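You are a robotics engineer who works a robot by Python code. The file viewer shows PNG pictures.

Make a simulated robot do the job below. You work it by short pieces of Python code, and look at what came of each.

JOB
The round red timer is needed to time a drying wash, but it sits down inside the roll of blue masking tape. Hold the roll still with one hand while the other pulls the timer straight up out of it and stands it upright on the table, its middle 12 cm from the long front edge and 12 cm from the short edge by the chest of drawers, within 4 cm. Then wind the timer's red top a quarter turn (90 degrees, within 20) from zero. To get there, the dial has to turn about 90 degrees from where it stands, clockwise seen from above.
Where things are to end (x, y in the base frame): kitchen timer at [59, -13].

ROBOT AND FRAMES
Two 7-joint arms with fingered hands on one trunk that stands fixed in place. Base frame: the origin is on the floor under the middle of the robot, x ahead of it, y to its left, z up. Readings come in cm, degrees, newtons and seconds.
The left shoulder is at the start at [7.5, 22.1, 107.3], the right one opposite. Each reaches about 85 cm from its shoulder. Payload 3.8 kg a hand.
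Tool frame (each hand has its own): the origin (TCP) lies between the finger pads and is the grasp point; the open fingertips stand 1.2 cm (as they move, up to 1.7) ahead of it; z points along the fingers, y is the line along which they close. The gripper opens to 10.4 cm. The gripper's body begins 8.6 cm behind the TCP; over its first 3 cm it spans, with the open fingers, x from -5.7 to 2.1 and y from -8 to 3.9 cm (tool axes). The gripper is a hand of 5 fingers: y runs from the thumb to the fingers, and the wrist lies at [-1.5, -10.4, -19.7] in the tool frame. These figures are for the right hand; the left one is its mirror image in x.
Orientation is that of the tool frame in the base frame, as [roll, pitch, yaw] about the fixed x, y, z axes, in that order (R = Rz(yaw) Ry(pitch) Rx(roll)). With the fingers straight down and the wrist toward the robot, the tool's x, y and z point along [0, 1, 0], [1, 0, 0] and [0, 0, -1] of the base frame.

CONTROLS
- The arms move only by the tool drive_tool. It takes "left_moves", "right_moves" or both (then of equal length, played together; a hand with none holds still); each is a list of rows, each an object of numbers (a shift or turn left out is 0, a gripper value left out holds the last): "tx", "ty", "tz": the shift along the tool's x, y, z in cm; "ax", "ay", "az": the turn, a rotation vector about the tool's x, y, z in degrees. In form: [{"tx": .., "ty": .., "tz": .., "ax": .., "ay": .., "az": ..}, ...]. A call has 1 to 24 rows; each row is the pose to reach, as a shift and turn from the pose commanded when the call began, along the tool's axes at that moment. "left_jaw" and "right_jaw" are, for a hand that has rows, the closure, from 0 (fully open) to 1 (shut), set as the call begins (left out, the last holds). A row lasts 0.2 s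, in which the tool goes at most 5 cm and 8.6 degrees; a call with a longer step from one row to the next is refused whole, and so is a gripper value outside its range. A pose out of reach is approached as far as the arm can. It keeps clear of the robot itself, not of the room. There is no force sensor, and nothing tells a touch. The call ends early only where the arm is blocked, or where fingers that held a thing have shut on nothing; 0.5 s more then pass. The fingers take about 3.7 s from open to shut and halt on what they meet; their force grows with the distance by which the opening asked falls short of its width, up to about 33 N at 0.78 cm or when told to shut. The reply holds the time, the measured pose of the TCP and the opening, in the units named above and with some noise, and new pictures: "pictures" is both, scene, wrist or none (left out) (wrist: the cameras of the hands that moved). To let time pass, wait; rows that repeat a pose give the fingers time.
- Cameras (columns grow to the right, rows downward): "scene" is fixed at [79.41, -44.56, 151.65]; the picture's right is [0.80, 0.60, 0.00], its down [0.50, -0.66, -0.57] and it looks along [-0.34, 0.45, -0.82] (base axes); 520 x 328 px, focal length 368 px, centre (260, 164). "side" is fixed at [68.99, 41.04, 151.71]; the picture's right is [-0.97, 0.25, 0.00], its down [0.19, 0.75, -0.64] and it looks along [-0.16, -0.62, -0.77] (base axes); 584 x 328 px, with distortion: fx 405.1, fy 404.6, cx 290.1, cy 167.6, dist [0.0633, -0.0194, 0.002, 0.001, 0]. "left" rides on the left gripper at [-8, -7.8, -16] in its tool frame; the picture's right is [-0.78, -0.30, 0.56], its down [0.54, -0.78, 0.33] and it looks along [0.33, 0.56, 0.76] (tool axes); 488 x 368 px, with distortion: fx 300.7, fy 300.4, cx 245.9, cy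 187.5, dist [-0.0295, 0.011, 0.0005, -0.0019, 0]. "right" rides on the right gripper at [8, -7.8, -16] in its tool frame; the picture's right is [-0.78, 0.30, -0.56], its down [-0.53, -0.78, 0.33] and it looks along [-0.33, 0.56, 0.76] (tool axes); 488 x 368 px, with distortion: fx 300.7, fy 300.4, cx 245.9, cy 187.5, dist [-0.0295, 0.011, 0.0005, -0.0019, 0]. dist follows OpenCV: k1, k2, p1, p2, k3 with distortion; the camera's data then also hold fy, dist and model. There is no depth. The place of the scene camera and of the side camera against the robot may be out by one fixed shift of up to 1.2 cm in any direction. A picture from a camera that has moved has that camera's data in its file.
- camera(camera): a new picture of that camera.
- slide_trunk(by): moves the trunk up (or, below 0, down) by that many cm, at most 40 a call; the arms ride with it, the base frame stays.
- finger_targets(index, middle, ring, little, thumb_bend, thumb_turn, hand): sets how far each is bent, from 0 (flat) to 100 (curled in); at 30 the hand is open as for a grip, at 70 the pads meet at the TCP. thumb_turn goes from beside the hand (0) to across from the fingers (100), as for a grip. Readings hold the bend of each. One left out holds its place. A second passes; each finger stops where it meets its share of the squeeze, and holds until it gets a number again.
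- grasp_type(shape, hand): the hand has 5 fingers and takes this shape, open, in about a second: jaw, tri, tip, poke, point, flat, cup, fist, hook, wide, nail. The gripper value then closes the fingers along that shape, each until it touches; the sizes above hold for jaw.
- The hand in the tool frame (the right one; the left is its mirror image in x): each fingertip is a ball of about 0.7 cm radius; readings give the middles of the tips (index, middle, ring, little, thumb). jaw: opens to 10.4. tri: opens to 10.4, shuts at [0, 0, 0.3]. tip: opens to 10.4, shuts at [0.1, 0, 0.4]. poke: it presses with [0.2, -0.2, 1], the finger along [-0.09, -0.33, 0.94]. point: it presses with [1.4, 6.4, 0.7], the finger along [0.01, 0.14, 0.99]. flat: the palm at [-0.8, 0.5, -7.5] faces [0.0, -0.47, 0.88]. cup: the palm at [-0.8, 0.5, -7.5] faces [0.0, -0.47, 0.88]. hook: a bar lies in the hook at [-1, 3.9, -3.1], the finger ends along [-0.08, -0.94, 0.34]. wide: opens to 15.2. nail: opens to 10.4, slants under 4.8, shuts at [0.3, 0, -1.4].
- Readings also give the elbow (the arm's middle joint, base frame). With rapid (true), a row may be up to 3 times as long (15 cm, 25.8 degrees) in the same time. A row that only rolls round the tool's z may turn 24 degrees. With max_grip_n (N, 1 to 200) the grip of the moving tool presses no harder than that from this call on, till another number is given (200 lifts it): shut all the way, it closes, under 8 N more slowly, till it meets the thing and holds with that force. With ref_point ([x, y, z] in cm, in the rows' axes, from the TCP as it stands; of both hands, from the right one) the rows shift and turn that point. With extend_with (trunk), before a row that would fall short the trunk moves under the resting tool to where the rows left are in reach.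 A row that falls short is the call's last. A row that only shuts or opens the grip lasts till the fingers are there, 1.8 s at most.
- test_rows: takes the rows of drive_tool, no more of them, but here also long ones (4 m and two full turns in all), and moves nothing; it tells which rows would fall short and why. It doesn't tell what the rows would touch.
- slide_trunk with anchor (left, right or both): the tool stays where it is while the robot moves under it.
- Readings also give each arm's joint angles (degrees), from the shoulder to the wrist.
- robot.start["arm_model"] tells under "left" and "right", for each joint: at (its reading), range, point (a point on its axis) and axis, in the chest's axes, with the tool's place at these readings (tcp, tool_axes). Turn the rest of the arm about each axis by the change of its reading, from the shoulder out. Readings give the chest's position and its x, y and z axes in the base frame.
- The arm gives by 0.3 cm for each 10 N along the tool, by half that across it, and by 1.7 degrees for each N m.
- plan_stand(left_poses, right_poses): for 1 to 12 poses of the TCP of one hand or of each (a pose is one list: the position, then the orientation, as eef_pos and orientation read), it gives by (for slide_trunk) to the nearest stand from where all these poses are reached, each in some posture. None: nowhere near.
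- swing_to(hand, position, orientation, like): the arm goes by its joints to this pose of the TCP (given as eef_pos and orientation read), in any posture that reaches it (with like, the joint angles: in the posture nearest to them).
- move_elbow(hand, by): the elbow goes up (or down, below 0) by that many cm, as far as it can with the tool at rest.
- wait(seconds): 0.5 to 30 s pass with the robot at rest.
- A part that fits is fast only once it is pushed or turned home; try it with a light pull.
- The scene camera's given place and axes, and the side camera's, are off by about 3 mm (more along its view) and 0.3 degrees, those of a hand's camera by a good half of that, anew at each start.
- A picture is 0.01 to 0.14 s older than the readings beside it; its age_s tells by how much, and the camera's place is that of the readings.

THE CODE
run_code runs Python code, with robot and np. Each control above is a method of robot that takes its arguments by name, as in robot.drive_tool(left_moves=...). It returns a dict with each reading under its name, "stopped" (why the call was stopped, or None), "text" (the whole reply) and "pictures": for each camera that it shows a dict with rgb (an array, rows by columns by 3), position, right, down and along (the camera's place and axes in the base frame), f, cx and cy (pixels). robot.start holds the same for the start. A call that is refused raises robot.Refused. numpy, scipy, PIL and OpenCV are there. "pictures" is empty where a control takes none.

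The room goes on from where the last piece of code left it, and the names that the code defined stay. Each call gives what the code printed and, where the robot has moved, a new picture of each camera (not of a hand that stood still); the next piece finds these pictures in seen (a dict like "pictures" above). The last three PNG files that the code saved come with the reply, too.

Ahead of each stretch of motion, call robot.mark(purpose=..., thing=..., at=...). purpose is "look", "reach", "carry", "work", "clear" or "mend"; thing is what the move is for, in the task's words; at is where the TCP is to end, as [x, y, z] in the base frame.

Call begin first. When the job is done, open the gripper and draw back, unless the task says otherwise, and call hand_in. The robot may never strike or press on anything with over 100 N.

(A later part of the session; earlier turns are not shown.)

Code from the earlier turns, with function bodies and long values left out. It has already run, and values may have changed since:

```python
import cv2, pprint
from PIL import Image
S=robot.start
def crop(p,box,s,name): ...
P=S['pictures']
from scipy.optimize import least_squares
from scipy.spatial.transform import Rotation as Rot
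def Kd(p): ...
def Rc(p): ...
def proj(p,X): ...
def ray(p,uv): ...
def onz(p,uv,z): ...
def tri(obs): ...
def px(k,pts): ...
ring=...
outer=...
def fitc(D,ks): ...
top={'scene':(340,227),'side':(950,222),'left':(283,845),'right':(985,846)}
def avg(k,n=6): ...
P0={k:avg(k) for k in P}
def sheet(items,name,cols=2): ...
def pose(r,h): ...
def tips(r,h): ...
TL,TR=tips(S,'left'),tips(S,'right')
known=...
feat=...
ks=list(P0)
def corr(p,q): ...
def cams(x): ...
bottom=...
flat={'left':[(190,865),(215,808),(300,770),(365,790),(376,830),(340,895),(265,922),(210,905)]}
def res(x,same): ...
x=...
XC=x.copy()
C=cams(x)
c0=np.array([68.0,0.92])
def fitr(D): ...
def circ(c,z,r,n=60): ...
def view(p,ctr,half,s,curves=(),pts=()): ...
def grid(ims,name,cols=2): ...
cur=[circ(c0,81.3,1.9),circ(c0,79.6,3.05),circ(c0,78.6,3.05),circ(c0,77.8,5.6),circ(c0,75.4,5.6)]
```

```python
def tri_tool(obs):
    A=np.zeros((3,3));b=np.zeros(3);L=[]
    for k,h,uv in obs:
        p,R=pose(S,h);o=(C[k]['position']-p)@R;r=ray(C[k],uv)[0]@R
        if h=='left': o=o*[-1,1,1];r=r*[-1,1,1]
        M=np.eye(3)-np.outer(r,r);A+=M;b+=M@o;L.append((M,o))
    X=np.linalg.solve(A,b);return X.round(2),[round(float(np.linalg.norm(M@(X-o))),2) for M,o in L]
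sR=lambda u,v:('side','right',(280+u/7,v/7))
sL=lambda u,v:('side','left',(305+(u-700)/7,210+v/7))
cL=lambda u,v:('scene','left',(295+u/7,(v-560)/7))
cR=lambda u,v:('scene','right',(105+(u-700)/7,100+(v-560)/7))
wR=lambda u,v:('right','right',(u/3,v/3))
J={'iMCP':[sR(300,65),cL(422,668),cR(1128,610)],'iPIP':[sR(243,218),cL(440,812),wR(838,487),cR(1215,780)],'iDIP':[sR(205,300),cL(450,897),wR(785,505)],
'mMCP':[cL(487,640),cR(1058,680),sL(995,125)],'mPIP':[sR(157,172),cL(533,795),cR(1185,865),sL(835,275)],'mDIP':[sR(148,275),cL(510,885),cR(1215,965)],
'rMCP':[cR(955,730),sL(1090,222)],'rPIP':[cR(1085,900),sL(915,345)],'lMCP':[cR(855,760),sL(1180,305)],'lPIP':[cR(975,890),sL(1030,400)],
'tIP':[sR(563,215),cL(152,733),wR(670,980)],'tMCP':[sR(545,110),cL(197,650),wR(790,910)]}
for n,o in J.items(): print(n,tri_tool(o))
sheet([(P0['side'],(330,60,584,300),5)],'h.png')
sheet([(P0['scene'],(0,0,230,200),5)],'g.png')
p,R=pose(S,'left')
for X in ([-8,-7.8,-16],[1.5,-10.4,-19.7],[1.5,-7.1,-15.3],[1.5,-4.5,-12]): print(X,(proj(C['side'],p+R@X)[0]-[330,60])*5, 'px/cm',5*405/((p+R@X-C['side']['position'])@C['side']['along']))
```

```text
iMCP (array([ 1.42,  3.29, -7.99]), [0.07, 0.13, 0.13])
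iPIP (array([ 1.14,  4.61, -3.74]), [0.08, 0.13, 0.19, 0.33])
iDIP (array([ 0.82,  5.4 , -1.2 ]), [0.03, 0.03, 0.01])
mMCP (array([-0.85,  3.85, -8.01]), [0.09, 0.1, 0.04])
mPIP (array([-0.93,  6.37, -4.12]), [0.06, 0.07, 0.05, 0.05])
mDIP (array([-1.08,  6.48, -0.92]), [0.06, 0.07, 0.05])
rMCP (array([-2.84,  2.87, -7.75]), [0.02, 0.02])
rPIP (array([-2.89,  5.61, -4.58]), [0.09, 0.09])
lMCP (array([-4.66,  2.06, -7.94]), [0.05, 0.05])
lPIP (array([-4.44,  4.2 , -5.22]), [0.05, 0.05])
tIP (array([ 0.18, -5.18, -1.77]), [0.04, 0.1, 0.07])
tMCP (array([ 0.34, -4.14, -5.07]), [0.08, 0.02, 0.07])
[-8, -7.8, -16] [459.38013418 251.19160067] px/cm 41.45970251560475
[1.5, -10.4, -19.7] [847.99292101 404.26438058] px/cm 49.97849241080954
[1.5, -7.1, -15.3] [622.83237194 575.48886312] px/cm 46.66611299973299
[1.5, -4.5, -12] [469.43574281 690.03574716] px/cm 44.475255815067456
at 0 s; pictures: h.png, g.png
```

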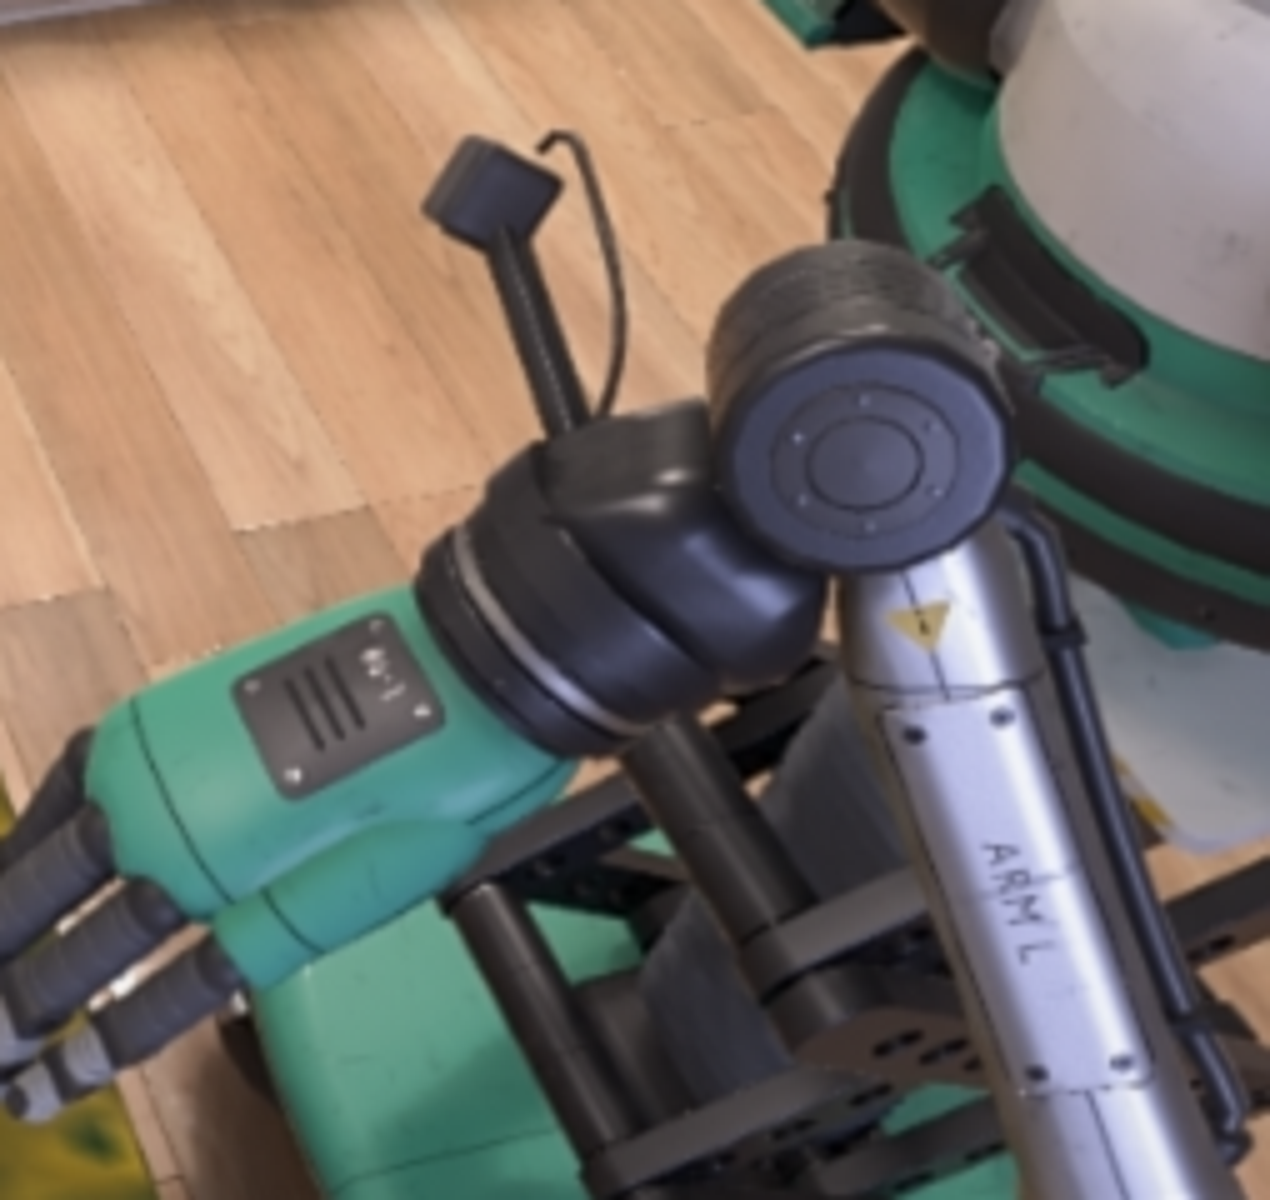

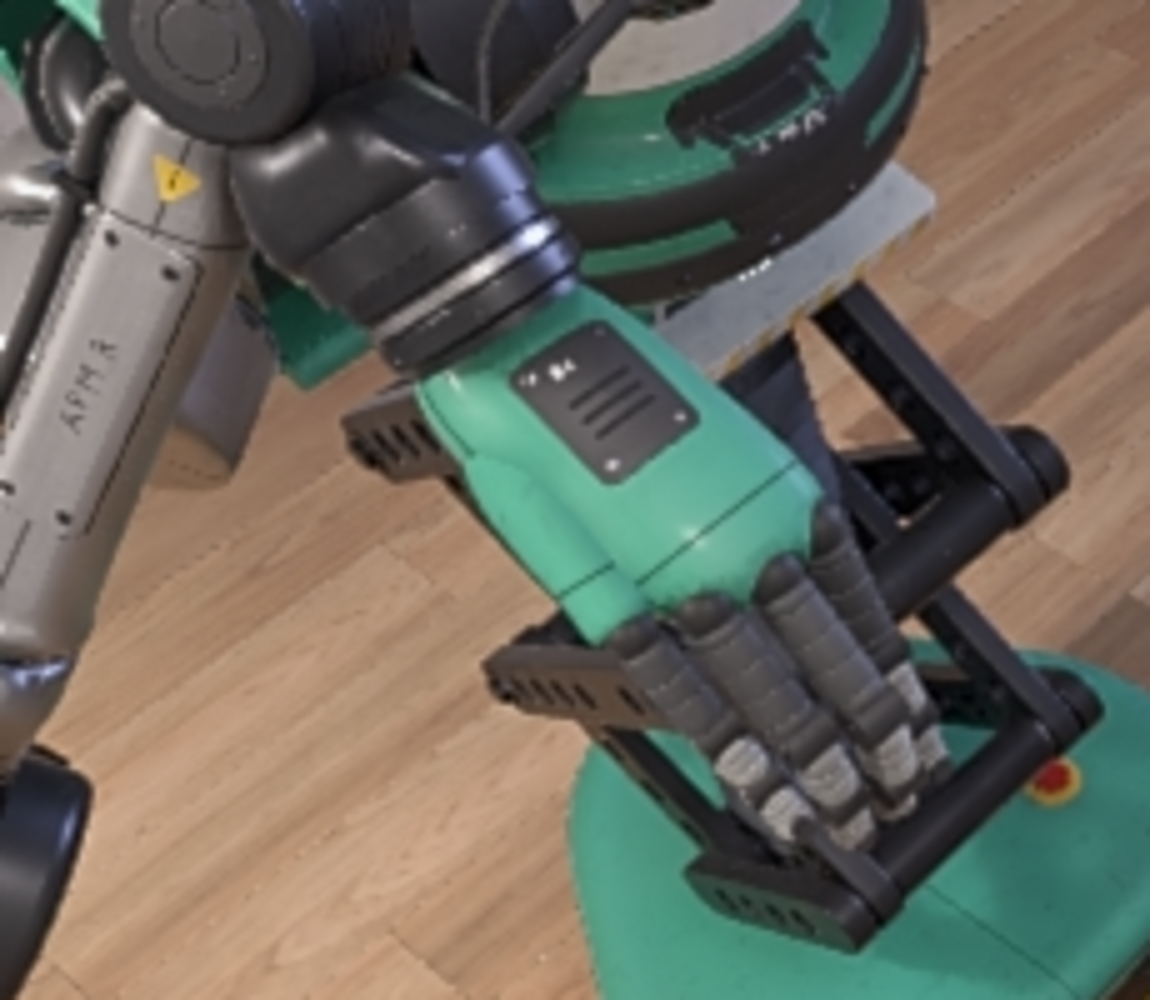

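```python
AM=S['arm_model']
def fk(h,q,r=S):
    m=AM[h];R=np.eye(3);t=np.zeros(3);pts=[]
    for i in range(7):
        a=np.array(m['axis'][i]);a=a/np.linalg.norm(a);p=np.array(m['point'][i]);pts.append(R@p+t)
        Ri=cv2.Rodrigues(a*np.radians(q[i]-m['at'][i]))[0];t=R@(p-Ri@p)+t;R=R@Ri
    Cx=np.array(r['chest axes']).T;cp=np.array(r['chest position'])
    return Cx@(R@m['tcp']+t)+cp,Cx@R@np.array(m['tool_axes']).T,np.array(pts)@Cx.T+cp
for h in('left','right'): print(fk(h,S[h+'_joint angles'])[0],S[h+'_eef_pos'])
def ik(h,p,R,q0,r=S):
    lo,hi=np.array(AM[h]['range']).T;q0=np.clip(q0,lo+.1,hi-.1)
    def f(q):
        a,B,_=fk(h,q,r);return np.r_[a-p,20*Rot.from_matrix(B@R.T).as_rotvec(),0.002*(q-q0)]
    o=least_squares(f,q0,bounds=(lo,hi));return o.x,np.linalg.norm(o.fun[:6])
F={'i':[[1.4,3.2,-8],[1.1,4.7,-3.7],[.8,5.4,-1.2],[.6,5.85,.3]],'m':[[-.85,3.7,-8],[-.95,6.3,-4.1],[-1.08,6.5,-.9],[-1.1,5.9,.4]],
'r':[[-2.85,2.9,-7.8],[-2.9,5.6,-4.4],[-2.85,6.3,-1.4],[-2.8,6,0]],'l':[[-4.7,2,-8],[-4.45,4.4,-5.2],[-4.35,5.4,-3.3],[-4.3,5.7,-1.9]],
't':[[.2,-2.8,-9.5],[.3,-4.1,-5.1],[.2,-5.2,-1.8],[0,-5.9,.26]]}
def seg(a,b,r0,r1,n): return np.c_[np.linspace(a,b,n),np.linspace(r0,r1,n)]
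def hand(h,dy):
    out=[];nm=[]
    for k,v in F.items():
        v=np.array(v,float);an=-dy[k]/8.6*(1 if k!='t' else -0.87)
        v=(v-v[0])@Rot.from_rotvec([an,0,0]).as_matrix().T+v[0]
        rr=[2.1,1.2,.9,.7] if k=='t' else [1.05,.9,.8,.7]
        for i,n in enumerate((5,3,3)): out.append(seg(v[i],v[i+1],rr[i],rr[i+1],n));nm+=[k+str(i)]*n
        if k!='t': out.append(seg(v[0]*[.85,1,1]+[-.25,-1,-.6],[-1.5+(v[0,0]+1.5)*.55,-4,-12.5],1.5,2.2,5));nm+=['palm']*5
    out.append(seg([-1.5,-6.8,-15],[-1.5,-10.4,-19.7],3.7,5,4));nm+=['wrist']*4
    out.append(seg([8.4,-8.4,-16.9],[9,-9.5,-18.3],2,1,2));nm+=['cam']*2
    out.append(seg([7,-8.6,-17],[2,-8,-16.3],1.2,1,5));nm+=['stalk']*5
    o=np.vstack(out)
    if h=='left': o[:,0]*=-1
    return o,np.array(nm)
def place(H,p,R): return np.c_[H[0][:,:3]@R.T+p,H[0][:,3]]
def Rdown(psi,tilt=0,pitch=0):
    return Rot.from_euler('xyz',[180,0,90+psi],degrees=True).as_matrix()@Rot.from_euler('X',pitch,degrees=True).as_matrix()@Rot.from_euler('Y',tilt,degrees=True).as_matrix()
def gap(A,B,na,nb):
    D=np.linalg.norm(A[:,None,:3]-B[None,:,:3],axis=2)-A[:,None,3]-B[None,:,3];i,j=np.unravel_index(D.argmin(),D.shape);return round(float(D[i,j]),1),str(na[i]),str(nb[j])
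def cylgap(A,c,r,z0,z1):
    dr=np.linalg.norm(A[:,:2]-c,axis=1)-r;dz=np.maximum(A[:,2]-z1,z0-A[:,2])
    return np.hypot(np.maximum(dr,0),np.maximum(dz,0))+np.minimum(np.maximum(dr,dz),0)-A[:,3]
u=lambda a:np.array([np.cos(np.radians(a)),np.sin(np.radians(a)),0])
HL=hand('left',dict(i=0,m=0,r=3,l=3,t=0));HR=hand('right',dict(i=-1.2,m=-1.2,r=-1.2,l=-1.2,t=-1.2))
def leftpose(al,th,fam,back=2.2):
    R=Rdown(al-90,-th) if fam=='little' else Rdown(al+90,th)
    p=np.r_[c0,0]+back*u(al);A=place(HL,p,R);m=np.isin(HL[1],['i2','m2','t2','r2','l2'])
    p[2]=75.75-(A[m,2]-A[m,3]).min();return p,R
rows=[]
for fam in('little','index'):
  for th in (40,50,60):
    for al in range(80,201,15):
        pl,Rl=leftpose(al,th,fam);A=place(HL,pl,Rl);ql,e=ik('left',pl,Rl,S['left_joint angles'])
        best=[]
        for psi in range(-30,91,10):
            for tr in (0,10):
                Rr=Rdown(psi,tr);g=min(gap(A,place(HR,np.r_[c0,80.3+dz],Rr),HL[1],HR[1]) for dz in(0,2,4,8));best.append((g,psi,tr))
        b0=max(b for b in best if b[2]==0);b1=max(b for b in best if b[2]==10)
        print(fam,th,al,'ik',round(e,1),ql.round().astype(int),'tim',cylgap(A,c0,3.1,75,86).min().round(1),'z',pl[2].round(1),(A[:,2]-A[:,3]).min().round(1),b0,b1)
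for c in (c0,[59,-13]):
    q=S['right_joint angles']
    for psi in range(-45,106,15):
        q,e=ik('right',np.r_[c,80.3],Rdown(psi),q);print(c,psi,q.round(),round(e,1))
```

```text
10 ik 0.0 [ 45  15 -33  88  19 -56  68] tim 1.9 z 77.5 75.8 ((-0.2, 'i1', 'i2'), 50, 0) ((-0.1, 'cam', 'cam'), 30, 10)
little 40 125 ik 0.0 [ 46  14 -39  91   2 -64  92] tim 1.9 z 77.5 75.8 ((-0.3, 'i1', 'i2'), 60, 0) ((-0.2, 'i1', 'i2'), 50, 10)
little 40 140 ik 0.0 [ 50  12 -48  90  -8 -76 112] tim 1.9 z 77.5 75.8 ((-0.2, 'i1', 'i2'), 80, 0) ((-0.1, 'cam', 'cam'), 60, 10)
little 40 155 ik 0.0 [ 56   7 -55  83 -13 -89 127] tim 1.9 z 77.5 75.8 ((0.8, 'palm', 't2'), -30, 0) ((-0.2, 'i1', 'i2'), 80, 10)
little 40 170 ik 0.0 [ 61  -1 -59  71 -13 -99 140] tim 1.9 z 77.5 75.8 ((0.9, 'palm', 't2'), -10, 0) ((0.6, 'i0', 't2'), -30, 10)
little 40 185 ik 0.0 [  68  -11  -61   52  -10 -105  153] tim 1.9 z 77.5 75.8 ((0.8, 'palm', 't2'), 0, 0) ((0.4, 'i0', 't2'), -20, 10)
little 40 200 ik 0.8 [  85  -23  -89   23   29 -101  171] tim 1.9 z 77.5 75.8 ((0.9, 'palm', 't2'), 20, 0) ((0.6, 'i0', 't2'), 0, 10)
little 50 80 ik 0.0 [ 54   9 -17  61  64 -58   8] tim 2.1 z 77.6 75.7 ((0.2, 'cam', 'cam'), -30, 0) ((0.7, 'i1', 'i2'), -10, 10)
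little 50 95 ik 0.0 [ 45  14 -23  78  48 -48  36] tim 2.1 z 77.6 75.7 ((0.3, 't1', 't2'), -20, 0) ((1.0, 'i2', 'i2'), 0, 10)
little 50 110 ik 0.0 [ 39  13 -26  88  23 -47  64] tim 2.1 z 77.6 75.7 ((0.2, 't1', 't2'), -10, 0) ((0.7, 'i1', 'i2'), 20, 10)
little 50 125 ik 0.0 [ 37  12 -32  93  -2 -53  91] tim 2.1 z 77.6 75.7 ((0.3, 't1', 't2'), 10, 0) ((1.0, 'i2', 'i2'), 30, 10)
little 50 140 ik 0.0 [ 43  13 -45  93 -15 -67 118] tim 2.1 z 77.6 75.7 ((0.2, 't1', 't2'), 20, 0) ((0.7, 'i1', 'i2'), 50, 10)
little 50 155 ik 0.0 [ 51  10 -55  87 -20 -82 135] tim 2.1 z 77.6 75.7 ((1.7, 'palm', 't2'), -30, 0) ((1.0, 'i2', 'i2'), 60, 10)
little 50 170 ik 0.0 [ 58   2 -61  75 -20 -95 148] tim 2.1 z 77.6 75.7 ((1.6, 'i0', 't1'), -20, 0) ((1.1, 'cam', 'wrist'), -30, 10)
little 50 185 ik 0.0 [  65   -9  -64   57  -17 -104  160] tim 2.1 z 77.6 75.7 ((1.7, 'palm', 't2'), 0, 0) ((1.0, 'i2', 'i2'), 90, 10)
little 50 200 ik 0.7 [  75  -23  -66   28   -8 -104  172] tim 2.1 z 77.6 75.7 ((1.6, 'i0', 't1'), 10, 0) ((1.1, 'cam', 'wrist'), 0, 10)
little 60 80 ik 0.0 [ 53   6 -10  57  70 -60   2] tim 2.2 z 78.4 75.8 ((0.5, 'cam', 'cam'), -20, 0) ((0.8, 't2', 't2'), -20, 10)
little 60 95 ik 0.0 [ 42  11 -16  76  58 -46  27] tim 2.2 z 78.4 75.8 ((0.7, 'i2', 'i2'), 0, 0) ((0.7, 'i2', 'i2'), 0, 10)
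little 60 110 ik 0.0 [ 34  10 -19  88  30 -40  56] tim 2.2 z 78.4 75.8 ((0.5, 't1', 't2'), -30, 0) ((0.8, 't2', 't2'), 10, 10)
little 60 125 ik 0.0 [ 29   4 -21  94  -2 -42  82] tim 2.2 z 78.4 75.8 ((0.7, 'i2', 'i2'), 30, 0) ((0.7, 't1', 't2'), -20, 10)
little 60 140 ik 0.0 [ 37  13 -41  95 -24 -57 124] tim 2.2 z 78.4 75.8 ((1.2, 'cam', 'wrist'), -30, 0) ((0.9, 't1', 't2'), -10, 10)
little 60 155 ik 0.0 [ 48  12 -57  89 -28 -77 145] tim 2.2 z 78.4 75.8 ((2.2, 'i0', 't1'), -30, 0) ((0.7, 't1', 't2'), 10, 10)
little 60 170 ik 0.0 [ 56   4 -64  77 -27 -93 157] tim 2.2 z 78.4 75.8 ((2.3, 'cam', 'wrist'), -10, 0) ((1.3, 'i0', 't2'), -30, 10)
little 60 185 ik 0.0 [  63   -7  -68   59  -23 -103  168] tim 2.2 z 78.4 75.8 ((2.2, 'i0', 't1'), 0, 0) ((1.2, 'cam', 'wrist'), -10, 10)
little 60 200 ik 1.1 [  65  -23  -53   35  -35 -103  172] tim 2.2 z 78.4 75.8 ((2.3, 'cam', 'wrist'), 20, 0) ((1.3, 'i0', 't2'), 0, 10)
index 40 80 ik 8.7 [  88   -7   -1   11   34 -107  172] tim 0.0 z 77.1 75.7 ((1.0, 't1', 'i2'), 0, 0) ((1.1, 'l1', 't2'), -10, 10)
index 40 95 ik 6.2 [  87    1  -48   15   89  -99 -172] tim 0.0 z 77.1 75.7 ((1.0, 'l0', 't0'), 10, 0) ((1.3, 't1', 'i2'), 10, 10)
index 40 110 ik 3.4 [  86   -2  -23   11   69  -96 -166] tim 0.0 z 77.1 75.7 ((1.0, 't1', 'i2'), 30, 0) ((1.1, 'l1', 't2'), 20, 10)
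index 40 125 ik 0.4 [  84   -2  -18   12   68  -92 -156] tim 0.0 z 77.1 75.7 ((1.0, 'l0', 't0'), 40, 0) ((1.3, 't1', 'i2'), 40, 10)
index 40 140 ik 0.0 [  65    7  -25   51   74  -83 -129] tim 0.0 z 77.1 75.7 ((1.0, 't1', 'i2'), 60, 0) ((1.1, 'l1', 't2'), 50, 10)
index 40 155 ik 0.0 [  57   13  -31   68   72  -70 -109] tim 0.0 z 77.1 75.7 ((1.0, 'l0', 't0'), 70, 0) ((1.3, 't1', 'i2'), 70, 10)
index 40 170 ik 0.0 [ 57  20 -42  79  65 -55 -85] tim 0.0 z 77.1 75.7 ((1.0, 't1', 'i2'), 90, 0) ((1.1, 'l1', 't2'), 80, 10)
index 40 185 ik 0.0 [ 63  26 -58  86  51 -45 -50] tim 0.0 z 77.1 75.7 ((0.4, 'l0', 't0'), 90, 0) ((0.7, 'l1', 't2'), 90, 10)
index 40 200 ik 0.0 [ 68  24 -67  87  30 -49 -19] tim 0.0 z 77.1 75.7 ((-0.3, 'wrist', 'wrist'), -20, 0) ((-0.2, 'l0', 't2'), 90, 10)
index 50 80 ik 9.1 [  86   -3  -12   11   52 -107  169] tim 1.5 z 77.1 75.7 ((1.3, 't1', 'i2'), 0, 0) ((1.3, 't1', 'i2'), 0, 10)
index 50 95 ik 6.5 [  82    4  -41   21   90  -99 -172] tim 1.5 z 77.1 75.7 ((1.5, 'm2', 't2'), 10, 0) ((1.4, 'm2', 't2'), 10, 10)
index 50 110 ik 3.0 [  84    1  -32   12   85  -95 -172] tim 1.5 z 77.1 75.7 ((1.3, 't1', 'i2'), 30, 0) ((1.3, 't1', 'i2'), 30, 10)
index 50 125 ik 0.0 [  76    2  -16   24   74  -92 -159] tim 1.5 z 77.1 75.7 ((1.5, 'm2', 't2'), 40, 0) ((1.4, 'm2', 't2'), 40, 10)
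index 50 140 ik 0.0 [  58    9  -21   58   77  -79 -136] tim 1.5 z 77.1 75.7 ((1.3, 't1', 'i2'), 60, 0) ((1.3, 't1', 'i2'), 60, 10)
index 50 155 ik 0.0 [  51   15  -28   75   74  -63 -117] tim 1.5 z 77.1 75.7 ((1.5, 'm2', 't2'), 70, 0) ((1.4, 'm2', 't2'), 70, 10)
index 50 170 ik 0.0 [ 54  26 -47  85  65 -43 -87] tim 1.5 z 77.1 75.7 ((1.3, 't1', 'i2'), 90, 0) ((1.3, 't1', 'i2'), 90, 10)
index 50 185 ik 0.0 [ 69  32 -72  91  37 -33 -34] tim 1.5 z 77.1 75.7 ((1.1, 'palm', 't1'), -20, 0) ((1.1, 'm2', 't2'), 90, 10)
index 50 200 ik 0.0 [ 69  26 -73  91  15 -46  -9] tim 1.5 z 77.1 75.7 ((1.0, 'l0', 't1'), 90, 0) ((0.9, 'l1', 't2'), 90, 10)
index 60 80 ik 9.7 [  84   -2   -4   11   52 -108  165] tim 2.2 z 77.1 75.8 ((1.4, 't2', 'i2'), 0, 0) ((1.5, 't2', 'i2'), 0, 10)
index 60 95 ik 7.2 [  77    6  -33   26   90  -99 -172] tim 2.2 z 77.1 75.8 ((1.4, 'm2', 't2'), 10, 0) ((1.4, 'm2', 't2'), 10, 10)
index 60 110 ik 3.3 [  77    5  -28   22   90  -95 -172] tim 2.2 z 77.1 75.8 ((1.4, 't2', 'i2'), 30, 0) ((1.5, 't2', 'i2'), 30, 10)
index 60 125 ik 0.0 [  70    3  -12   30   78  -91 -166] tim 2.2 z 77.1 75.8 ((1.4, 'm2', 't2'), 40, 0) ((1.4, 'm2', 't2'), 40, 10)
index 60 140 ik 0.0 [  52    8  -16   62   80  -76 -146] tim 2.2 z 77.1 75.8 ((1.4, 't2', 'i2'), 60, 0) ((1.5, 't2', 'i2'), 60, 10)
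index 60 155 ik 0.0 [  44   15  -24   78   76  -57 -128] tim 2.2 z 77.1 75.8 ((1.4, 'm2', 't2'), 70, 0) ((1.4, 'm2', 't2'), 70, 10)
index 60 170 ik 0.0 [ 59  34 -62  89  67 -23 -84] tim 2.2 z 77.1 75.8 ((1.5, 't0', 't2'), -30, 0) ((1.5, 't2', 'i2'), 90, 10)
index 60 185 ik 0.0 [ 70  34 -79  93  13 -27 -16] tim 2.2 z 77.1 75.8 ((1.7, 'palm', 't2'), -10, 0) ((1.5, 'palm', 't0'), -10, 10)
index 60 200 ik 0.0 [ 68  26 -79  92  -2 -46   0] tim 2.2 z 77.1 75.8 ((1.5, 't0', 't2'), 0, 0) ((1.5, 't0', 't2'), 0, 10)
[68.    0.92] -45 [ 84. -10. -63.  41.  17. -93.  87.] 0.0
[68.    0.92] -30 [ 81.  -2. -64.  54.  20. -89.  77.] 0.0
[68.    0.92] -15 [ 80.   4. -64.  63.  24. -83.  65.] 0.0
[68.    0.92] 0 [ 79.   9. -63.  67.  30. -75.  51.] 0.0
[68.    0.92] 15 [ 78.  12. -62.  68.  38. -68.  35.] 0.0
[68.    0.92] 30 [ 78.  13. -60.  66.  49. -64.  15.] 0.0
[68.    0.92] 45 [ 78.  12. -57.  60.  60. -62.  -8.] 0.0
[68.    0.92] 60 [ 80.   9. -54.  51.  70. -65. -31.] 0.0
[68.    0.92] 75 [ 85.   2. -50.  34.  77. -71. -55.] 0.0
[68.    0.92] 90 [ 92.  -7. -47.  11.  81. -77. -80.] 1.0
[68.    0.92] 105 [ 93.  -7. -50.  11.  84. -82. -92.] 2.8
[59, -13] -45 [  66.   24.  -56.   95.   17. -110.   88.] 0.0
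[59, -13] -30 [  65.   29.  -56.  100.   21. -101.   77.] 0.0
[59, -13] -15 [ 64.  34. -55. 104.  26. -91.  65.] 0.0
[59, -13] 0 [ 63.  39. -54. 105.  33. -81.  51.] 0.0
[59, -13] 15 [ 63.  42. -53. 104.  43. -73.  35.] 0.0
[59, -13] 30 [ 64.  44. -52. 101.  54. -67.  16.] 0.0
[59, -13] 45 [ 64.  43. -50.  96.  66. -65.  -5.] 0.0
[59, -13] 60 [ 65.  41. -49.  90.  77. -69. -26.] 0.0
[59, -13] 75 [ 68.  37. -48.  82.  85. -75. -45.] 0.0
[59, -13] 90 [ 71.  32. -49.  72.  90. -84. -62.] 0.0
[59, -13] 105 [ 75.  27. -50.  62.  92. -92. -78.] 0.0
at 0 s; pictures: none, as the robot has not moved
```

```python
HL=hand('left',dict(i=0,m=0,r=-.3,l=-.3,t=0));HR=hand('right',dict(i=-1.35,m=-1.35,r=-1.35,l=-1.35,t=-1.35))
tg=np.array([59,-13.])
for th in (50,55):
  for back in (2.0,2.4):
    for al in (140,145,150):
        pl,Rl=leftpose(al,th,'index',back);A=place(HL,pl,Rl);ql,e=ik('left',pl,Rl,[55,10,-22,62,77,-72,-130])
        print(th,back,al,ql.round(),round(e,1),'tim',cylgap(A,c0,3.1,75,90).min().round(1),'cam',(A[HL[1]=='cam',2]-A[HL[1]=='cam',3]).min().round(1))
        print('    ',[(psi,min(gap(A,place(HR,np.r_[c0,80.3+dz],Rdown(psi)),HL[1],HR[1]) for dz in(0,2,4,8))) for psi in (60,65,70,75,80)])
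pl,Rl=leftpose(142,53,'index',2.2);A=place(HL,pl,Rl);B=place(HR,np.r_[c0,80.3],Rdown(72));B2=place(HR,np.r_[tg,80.3],Rdown(72))
def draw(sets,name):
    ims=[]
    for ex,ey in(([0,-1,0],[-1,0,0]),(u(-38),[0,0,-1]),(u(-128),[0,0,-1])):
        im=np.full((620,900,3),255,np.uint8);ex=np.array(ex);ey=np.array(ey);o=np.array([64,0,82]);s=16
        f=lambda X:(int(450+s*(X-o)@ex),int(310+s*(X-o)@ey))
        for c,z,r in((c0,75.35,5.6),(c0,77.8,5.6),(c0,77.8,3.1),(c0,81,3.1),(tg,81,3.1),(tg,75.35,3.1)):
            cv2.polylines(im,[np.array([f(X) for X in circ(c,z,r)])],True,(0,0,0),2)
        for Hh,col in sets:
            for X in Hh: cv2.circle(im,f(X[:3]),int(s*X[3]),col,1)
        ims.append(im)
    grid(ims,name)
draw([(A,(0,0,255)),(B,(255,0,0)),(B2,(255,170,120))],'m.png')
```

```text
50 2.0 140 [  59.   10.  -23.   57.   79.  -78. -136.] 0.0 tim 1.1 cam 79.5
     [(60, (0.2, 'l2', 't1')), (65, (0.5, 'l2', 't1')), (70, (0.8, 'l2', 't1')), (75, (0.7, 't1', 'i2')), (80, (0.6, 't1', 'i2'))]
50 2.0 145 [  55.   11.  -23.   64.   77.  -74. -130.] 0.0 tim 1.1 cam 79.5
     [(60, (-0.0, 'l2', 't1')), (65, (0.2, 'l2', 't1')), (70, (0.5, 'l2', 't1')), (75, (0.8, 'l2', 't1')), (80, (0.7, 't1', 'i2'))]
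50 2.0 150 [  52.   11.  -23.   69.   73.  -70. -124.] 0.0 tim 1.1 cam 79.5
     [(60, (-0.3, 'l2', 't2')), (65, (-0.0, 'l2', 't1')), (70, (0.2, 'l2', 't1')), (75, (0.5, 'l2', 't1')), (80, (0.8, 'l2', 't1'))]
50 2.4 140 [  58.   10.  -23.   59.   79.  -78. -136.] 0.0 tim 1.4 cam 79.5
     [(60, (0.5, 'l2', 't1')), (65, (0.8, 'l2', 't1')), (70, (1.1, 't1', 'i2')), (75, (0.9, 't1', 'i2')), (80, (0.9, 't1', 'i2'))]
50 2.4 145 [  55.   11.  -23.   65.   77.  -74. -130.] 0.0 tim 1.4 cam 79.5
     [(60, (0.2, 'r2', 't2')), (65, (0.5, 'l2', 't1')), (70, (0.8, 'l2', 't1')), (75, (1.1, 't1', 'i2')), (80, (0.9, 't1', 'i2'))]
50 2.4 150 [  51.   12.  -23.   71.   73.  -70. -124.] 0.0 tim 1.4 cam 79.5
     [(60, (-0.0, 'l2', 't2')), (65, (0.2, 'r2', 't2')), (70, (0.5, 'l2', 't1')), (75, (0.8, 'l2', 't1')), (80, (1.1, 't1', 'i2'))]
55 2.0 140 [  56.   10.  -21.   59.   81.  -76. -141.] 0.0 tim 1.6 cam 77.9
     [(60, (0.3, 'r2', 't2')), (65, (0.6, 'r2', 't2')), (70, (0.9, 't1', 'i2')), (75, (0.9, 't1', 'i2')), (80, (0.8, 't1', 'i2'))]
55 2.0 145 [  52.   11.  -21.   66.   78.  -72. -135.] 0.0 tim 1.6 cam 77.9
     [(60, (0.0, 'r2', 't2')), (65, (0.3, 'r2', 't2')), (70, (0.6, 'r2', 't2')), (75, (0.9, 't1', 'i2')), (80, (0.9, 't1', 'i2'))]
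55 2.0 150 [  49.   11.  -21.   71.   75.  -67. -129.] 0.0 tim 1.6 cam 77.9
     [(60, (-0.1, 'r2', 't2')), (65, (0.0, 'r2', 't2')), (70, (0.3, 'r2', 't2')), (75, (0.6, 'r2', 't2')), (80, (0.9, 't1', 'i2'))]
55 2.4 140 [  55.   11.  -21.   61.   81.  -76. -140.] 0.0 tim 1.8 cam 77.9
     [(60, (0.6, 'r2', 't2')), (65, (0.9, 'r2', 't2')), (70, (1.2, 't1', 'i2')), (75, (1.1, 't1', 'i2')), (80, (1.0, 't1', 'i2'))]
55 2.4 145 [  52.   11.  -21.   67.   78.  -72. -134.] 0.0 tim 1.8 cam 77.9
     [(60, (0.3, 'r2', 't2')), (65, (0.6, 'r2', 't2')), (70, (0.9, 'r2', 't2')), (75, (1.2, 't1', 'i2')), (80, (1.1, 't1', 'i2'))]
55 2.4 150 [  48.   12.  -21.   73.   75.  -67. -129.] 0.0 tim 1.8 cam 77.9
     [(60, (0.0, 'r2', 't2')), (65, (0.3, 'r2', 't2')), (70, (0.6, 'r2', 't2')), (75, (0.9, 'r2', 't2')), (80, (1.2, 't1', 'i2'))]
at 0 s; pictures: m.png
```

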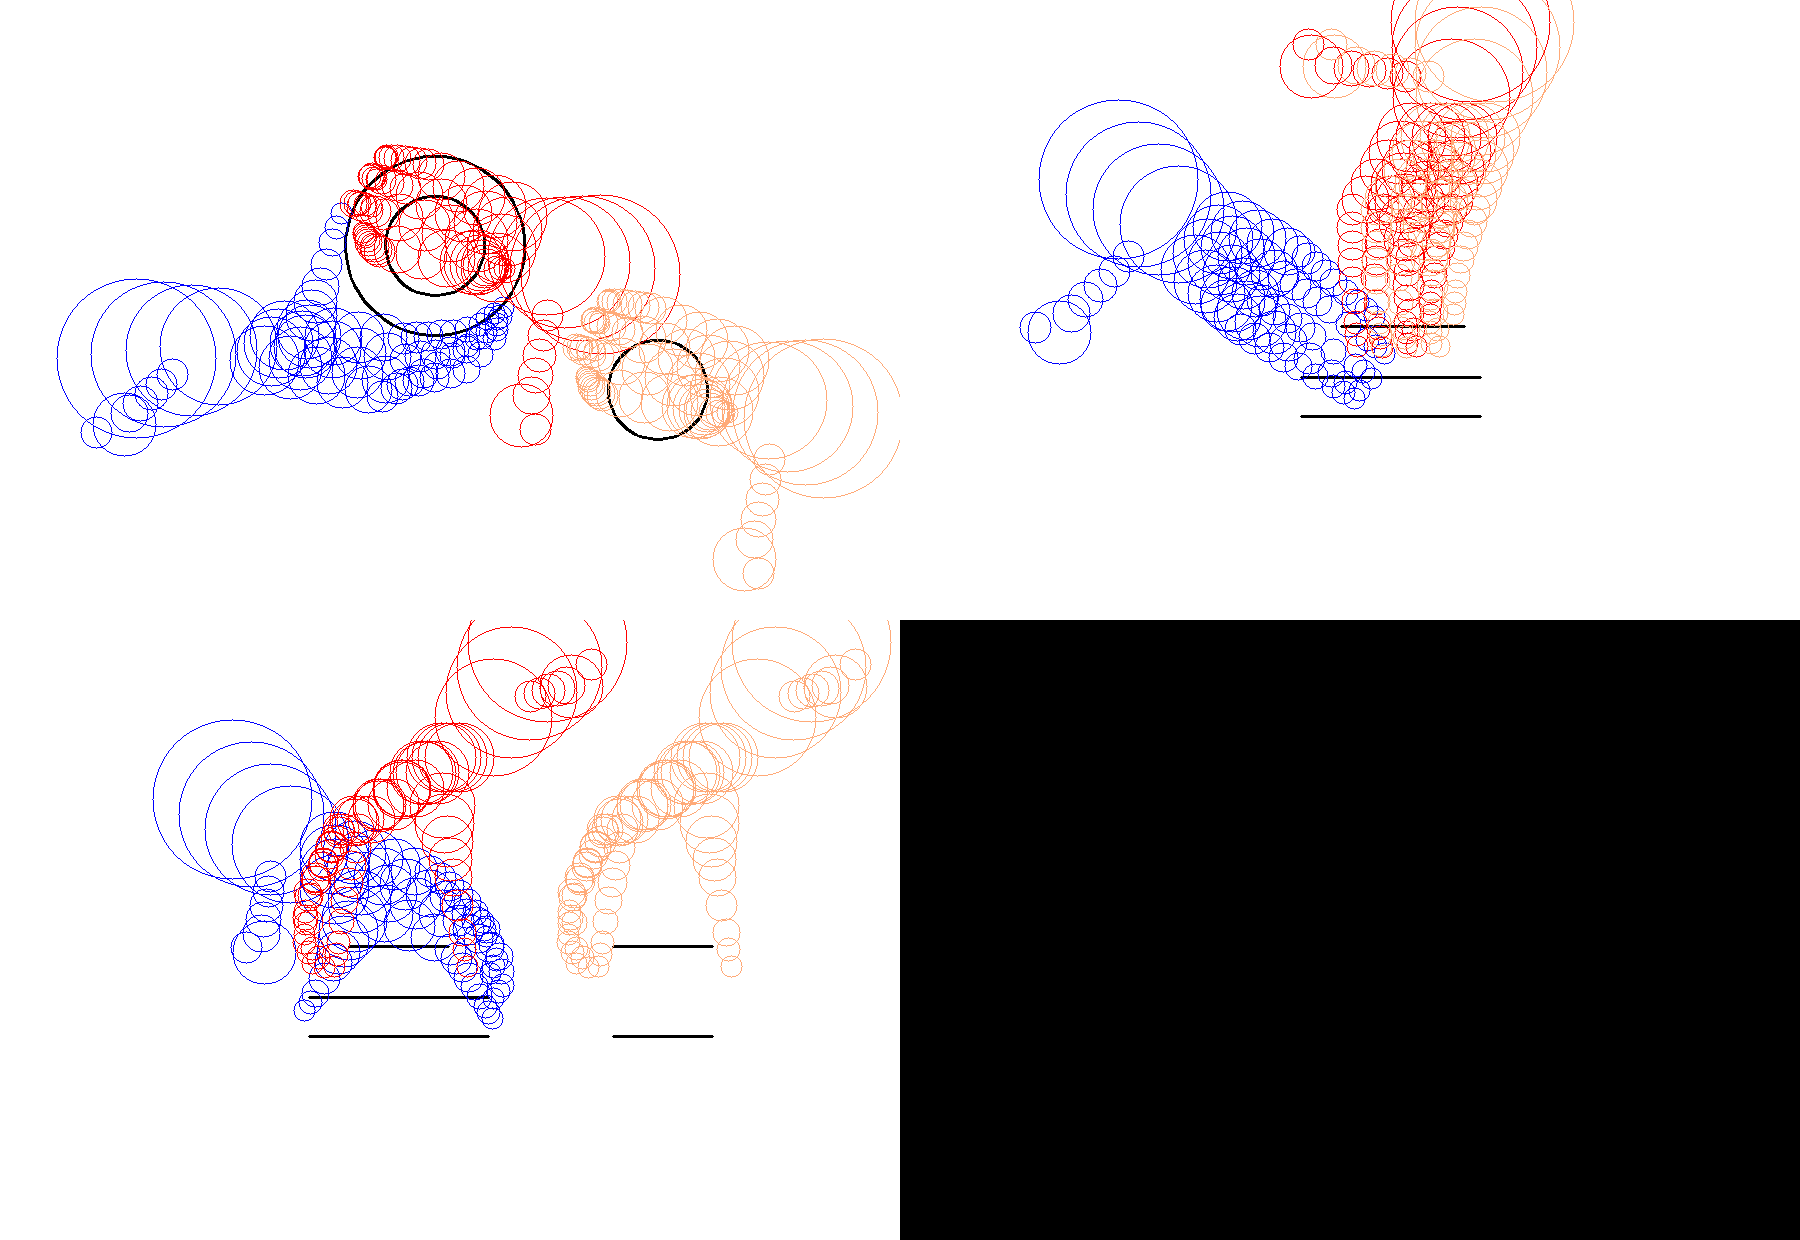

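```python
from scipy.spatial.transform import Slerp
CMD={h:pose(S,h) for h in('left','right')}
def torows(h,poses):
    p0,R0=CMD[h];out=[]
    for p,R in poses:
        t=(p-p0)@R0;a=Rot.from_matrix(R0.T@R).as_rotvec(degrees=True)
        out.append(dict(zip(('tx','ty','tz','ax','ay','az'),[round(float(v),3) for v in np.r_[t,a]])))
    return out
def ease(n,k=3):
    w=np.minimum(1,np.minimum(np.arange(1,n+1),np.arange(n,0,-1))/k);return np.cumsum(w)/w.sum()
def bez(ps,n,k=3):
    from math import comb
    ps=np.array(ps,float);d=len(ps)-1;t=np.linspace(0,1,300)[:,None]
    X=sum(comb(d,i)*t**i*(1-t)**(d-i)*ps[i] for i in range(d+1));s=np.r_[0,np.cumsum(np.linalg.norm(np.diff(X,axis=0),axis=1)+1e-9)]
    return np.array([np.interp(ease(n,k)*s[-1],s,X[:,i]) for i in range(3)]).T
def path(a,b,n,via=(),k=3):
    Rs=Slerp([0,1],Rot.from_matrix([a[1],b[1]]))(np.clip(ease(n,k),0,1)).as_matrix()
    return list(zip(bez([a[0],*via,b[0]],n,k),Rs))
def show(r):
    print('t',r['time_s'],'stopped',r['stopped'],'chest',r['chest position'])
    for h in('left','right'):
        p,R=pose(r,h);print(h,p,r[h+'_orientation'],'err',(p-CMD[h][0]).round(2),Rot.from_matrix(R@CMD[h][1].T).as_rotvec(degrees=True).round(1),'w',r[h+'_width'],r[h+'_bend'],'q',r[h+'_joint angles'],'elbow',r[h+'_elbow'])
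        print('   tips',r[h+'_fingertips'],'\n   base',tips(r,h).round(2).tolist())
def go(left=None,right=None,**kw):
    global last
    a={h+'_moves':torows(h,v) for h,v in(('left',left),('right',right)) if v is not None}
    last=robot.drive_tool(**a,**kw)
    for h,v in(('left',left),('right',right)):
        if v is not None: CMD[h]=v[-1]
    show(last);return last
HL=hand('left',dict(i=0,m=.2,r=1.8,l=1.8,t=0))
for al,psi in((145,60),(145,65),(145,70),(140,60),(150,65)):
    pl,Rl=leftpose(al,53,'index',2.4);A=place(HL,pl,Rl)
    print(al,psi,min(gap(A,place(HR,np.r_[c0,80.3+dz],Rdown(psi)),HL[1],HR[1]) for dz in(0,2,4,8)),gap(A,place(HR,np.r_[tg,80.3],Rdown(psi)),HL[1],HR[1]))
al,psi=145,62
pl,Rl=leftpose(al,53,'index',2.4)
preL=(pl+3*u(al)+[0,0,4],Rl);preR=(np.r_[c0+[0,-2],90],Rdown(psi))
pL=path(CMD['left'],preL,20,via=[preL[0]+5*u(al)+[0,0,8]]);pR=path(CMD['right'],preR,20,via=[[62,-14,100]])
print([gap(place(HL,*a),place(HR,*b),HL[1],HR[1])[0] for a,b in zip(pL,pR)],[round(float((place(HL,*a)[:,2]-HL[0][:,3]).min()),1) for a in pL])
t=robot.test_rows(left_moves=torows('left',pL+[(pl,Rl)]*4),right_moves=torows('right',pR+[preR]+[(np.r_[c0,z],Rdown(psi)) for z in(86,83,80.3)]))
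print(t['text'])
```

```text
145 60 (1.7, 'm2', 't2') (3.0, 'r2', 'm1')
145 65 (1.5, 't2', 'i2') (2.8, 'r2', 'm1')
145 70 (1.3, 't1', 'i2') (2.5, 'r2', 'm1')
140 60 (1.5, 't2', 'i2') (3.5, 'r2', 'm1')
150 65 (1.7, 'm2', 't2') (2.4, 'r2', 'm1')
[23.2, 22.3, 21.5, 21.1, 21.2, 21.8, 22.6, 20.4, 17.7, 15.2, 12.3, 9.8, 7.7, 6.3, 5.6, 5.8, 6.6, 6.0, 6.0, 6.1] [100.3, 99.4, 98.0, 96.7, 95.4, 94.1, 92.9, 91.7, 90.5, 89.3, 88.2, 87.1, 86.1, 85.1, 84.1, 83.1, 82.2, 81.2, 80.3, 79.8]
every row is in reach
left fingertips at the last pose, as now bent (base frame): [[62.6, -2.4, 76.5], [63.4, -3.2, 77.8], [63.9, -3.6, 79.4], [63.6, -3.0, 81.7], [69.5, 7.0, 77.0]]
right fingertips at the last pose, as now bent (base frame): [[70.2, 6.4, 80.0], [71.8, 5.7, 79.9], [73.3, 4.9, 80.3], [74.5, 4.0, 82.2], [65.2, -4.2, 80.1]]
at 0 s; pictures: scene, side
```

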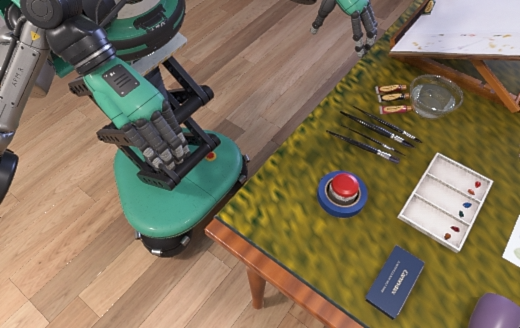

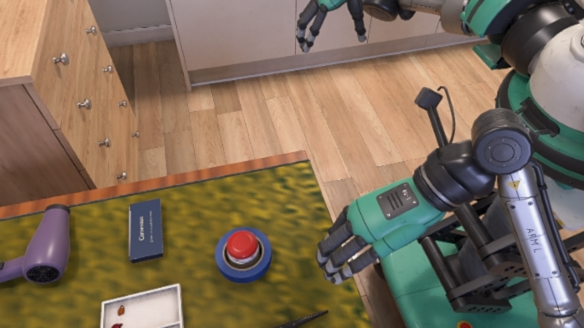

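```python
robot.mark(purpose='reach',thing='roll of blue masking tape',at=pl.round(1).tolist())
r=robot.grasp_type(shape='wide',hand='left');print(r['left_bend'],r['left_fingertips'],r['left_width'])
r=go(pL,pR,left_jaw=0.07,right_jaw=0.25)
```

```text
[15.0, 17.0, 16.0, 4.0, 0.0, 100.0] [[-0.61, 8.23, -1.31], [1.06, 8.13, -1.21], [2.8, 8.07, -1.3], [4.55, 7.52, -3.41], [-0.07, -8.24, -1.37]] 14.95
t 5.5 stopped None chest [3.61, 0.02, 108.12]
left [63.57  3.86 81.22] [179.9, -53.1, -35.2] err [-0.01 -0.16  0.11] [-0.1 -0.  -0.3] w 14.11 [18.0, 19.0, 17.0, 6.0, 0.0, 100.0] q [60.5, 31.7, -45.7, 79.4, 101.0, -59.4, -124.4] elbow [27.94, 35.74, 91.22]
   tips [[-0.62, 7.77, -1.01], [1.08, 7.74, -0.92], [2.81, 7.85, -1.24], [4.38, 7.43, -3.27], [0.01, -7.85, -1.01]] 
   base [[58.12, -1.8, 81.34], [59.03, -2.41, 82.64], [59.61, -2.95, 84.22], [59.29, -2.21, 86.69], [67.45, 10.73, 81.83]]
right [68.01 -1.05 89.97] [-179.8, 0.0, 152.0] err [ 0.01  0.03 -0.03] [-0.2  0.1 -0. ] w 7.82 [41.0, 40.0, 40.0, 40.0, 39.0, 99.0] q [86.8, 10.0, -47.9, 53.5, 70.5, -76.9, -30.4] elbow [35.99, -24.96, 101.26]
   tips [[0.62, 4.46, 0.39], [-1.13, 4.61, 0.35], [-2.71, 4.68, 0.02], [-4.26, 4.81, -1.45], [0.03, -4.77, 0.29]] 
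   base [[69.56, 3.18, 89.56], [71.17, 2.49, 89.6], [72.6, 1.81, 89.93], [74.03, 1.2, 91.4], [65.74, -5.25, 89.7]]
at 6 s; pictures: scene, right, left, side
```

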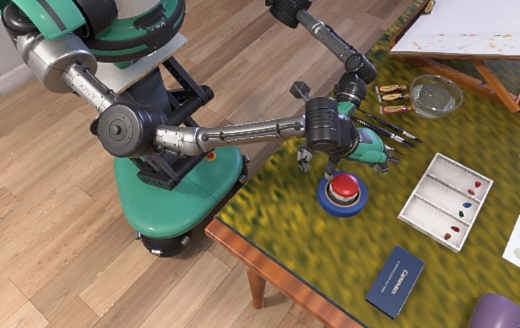

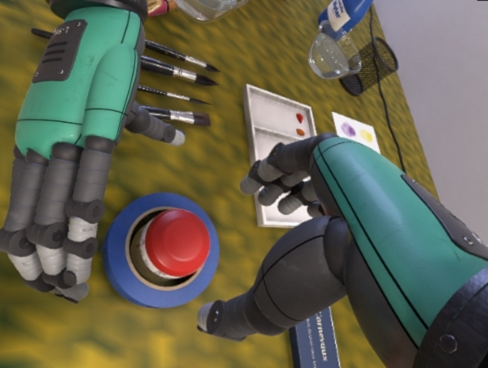

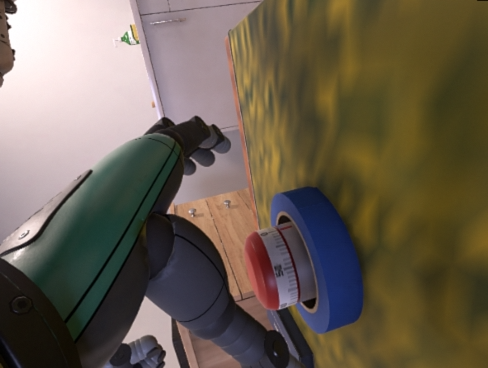

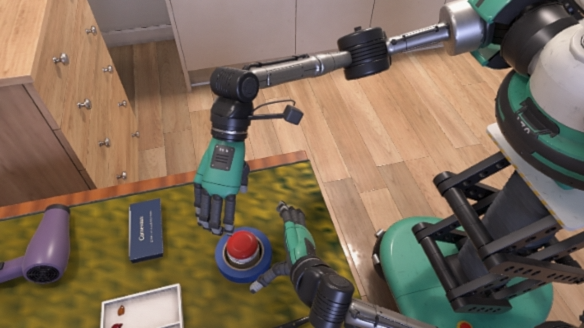

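```python
def fix(k,p):
    i=ks.index(k);p=corr(p,XC[6*i:6*i+6])
    if k=='scene': p['position']=p['position']+XC[24:27]
    if k=='side': p['position']=p['position']+XC[27:30]
    return p
def look(n=4): return {k:fix(k,avg(k,n)) for k in ks}
C1=look()
cur=[circ(c0,81.35,1.85),circ(c0,80.2,3.1),circ(c0,78.7,3.1),circ(c0,77.8,5.6),circ(c0,75.4,5.6)]
grid([view(C1[k],[68,1,78],100,5,cur,np.r_[tips(last,'left'),tips(last,'right')]) for k in('left','right')],'m.png')
```

```text
at 6 s; pictures: m.png
```

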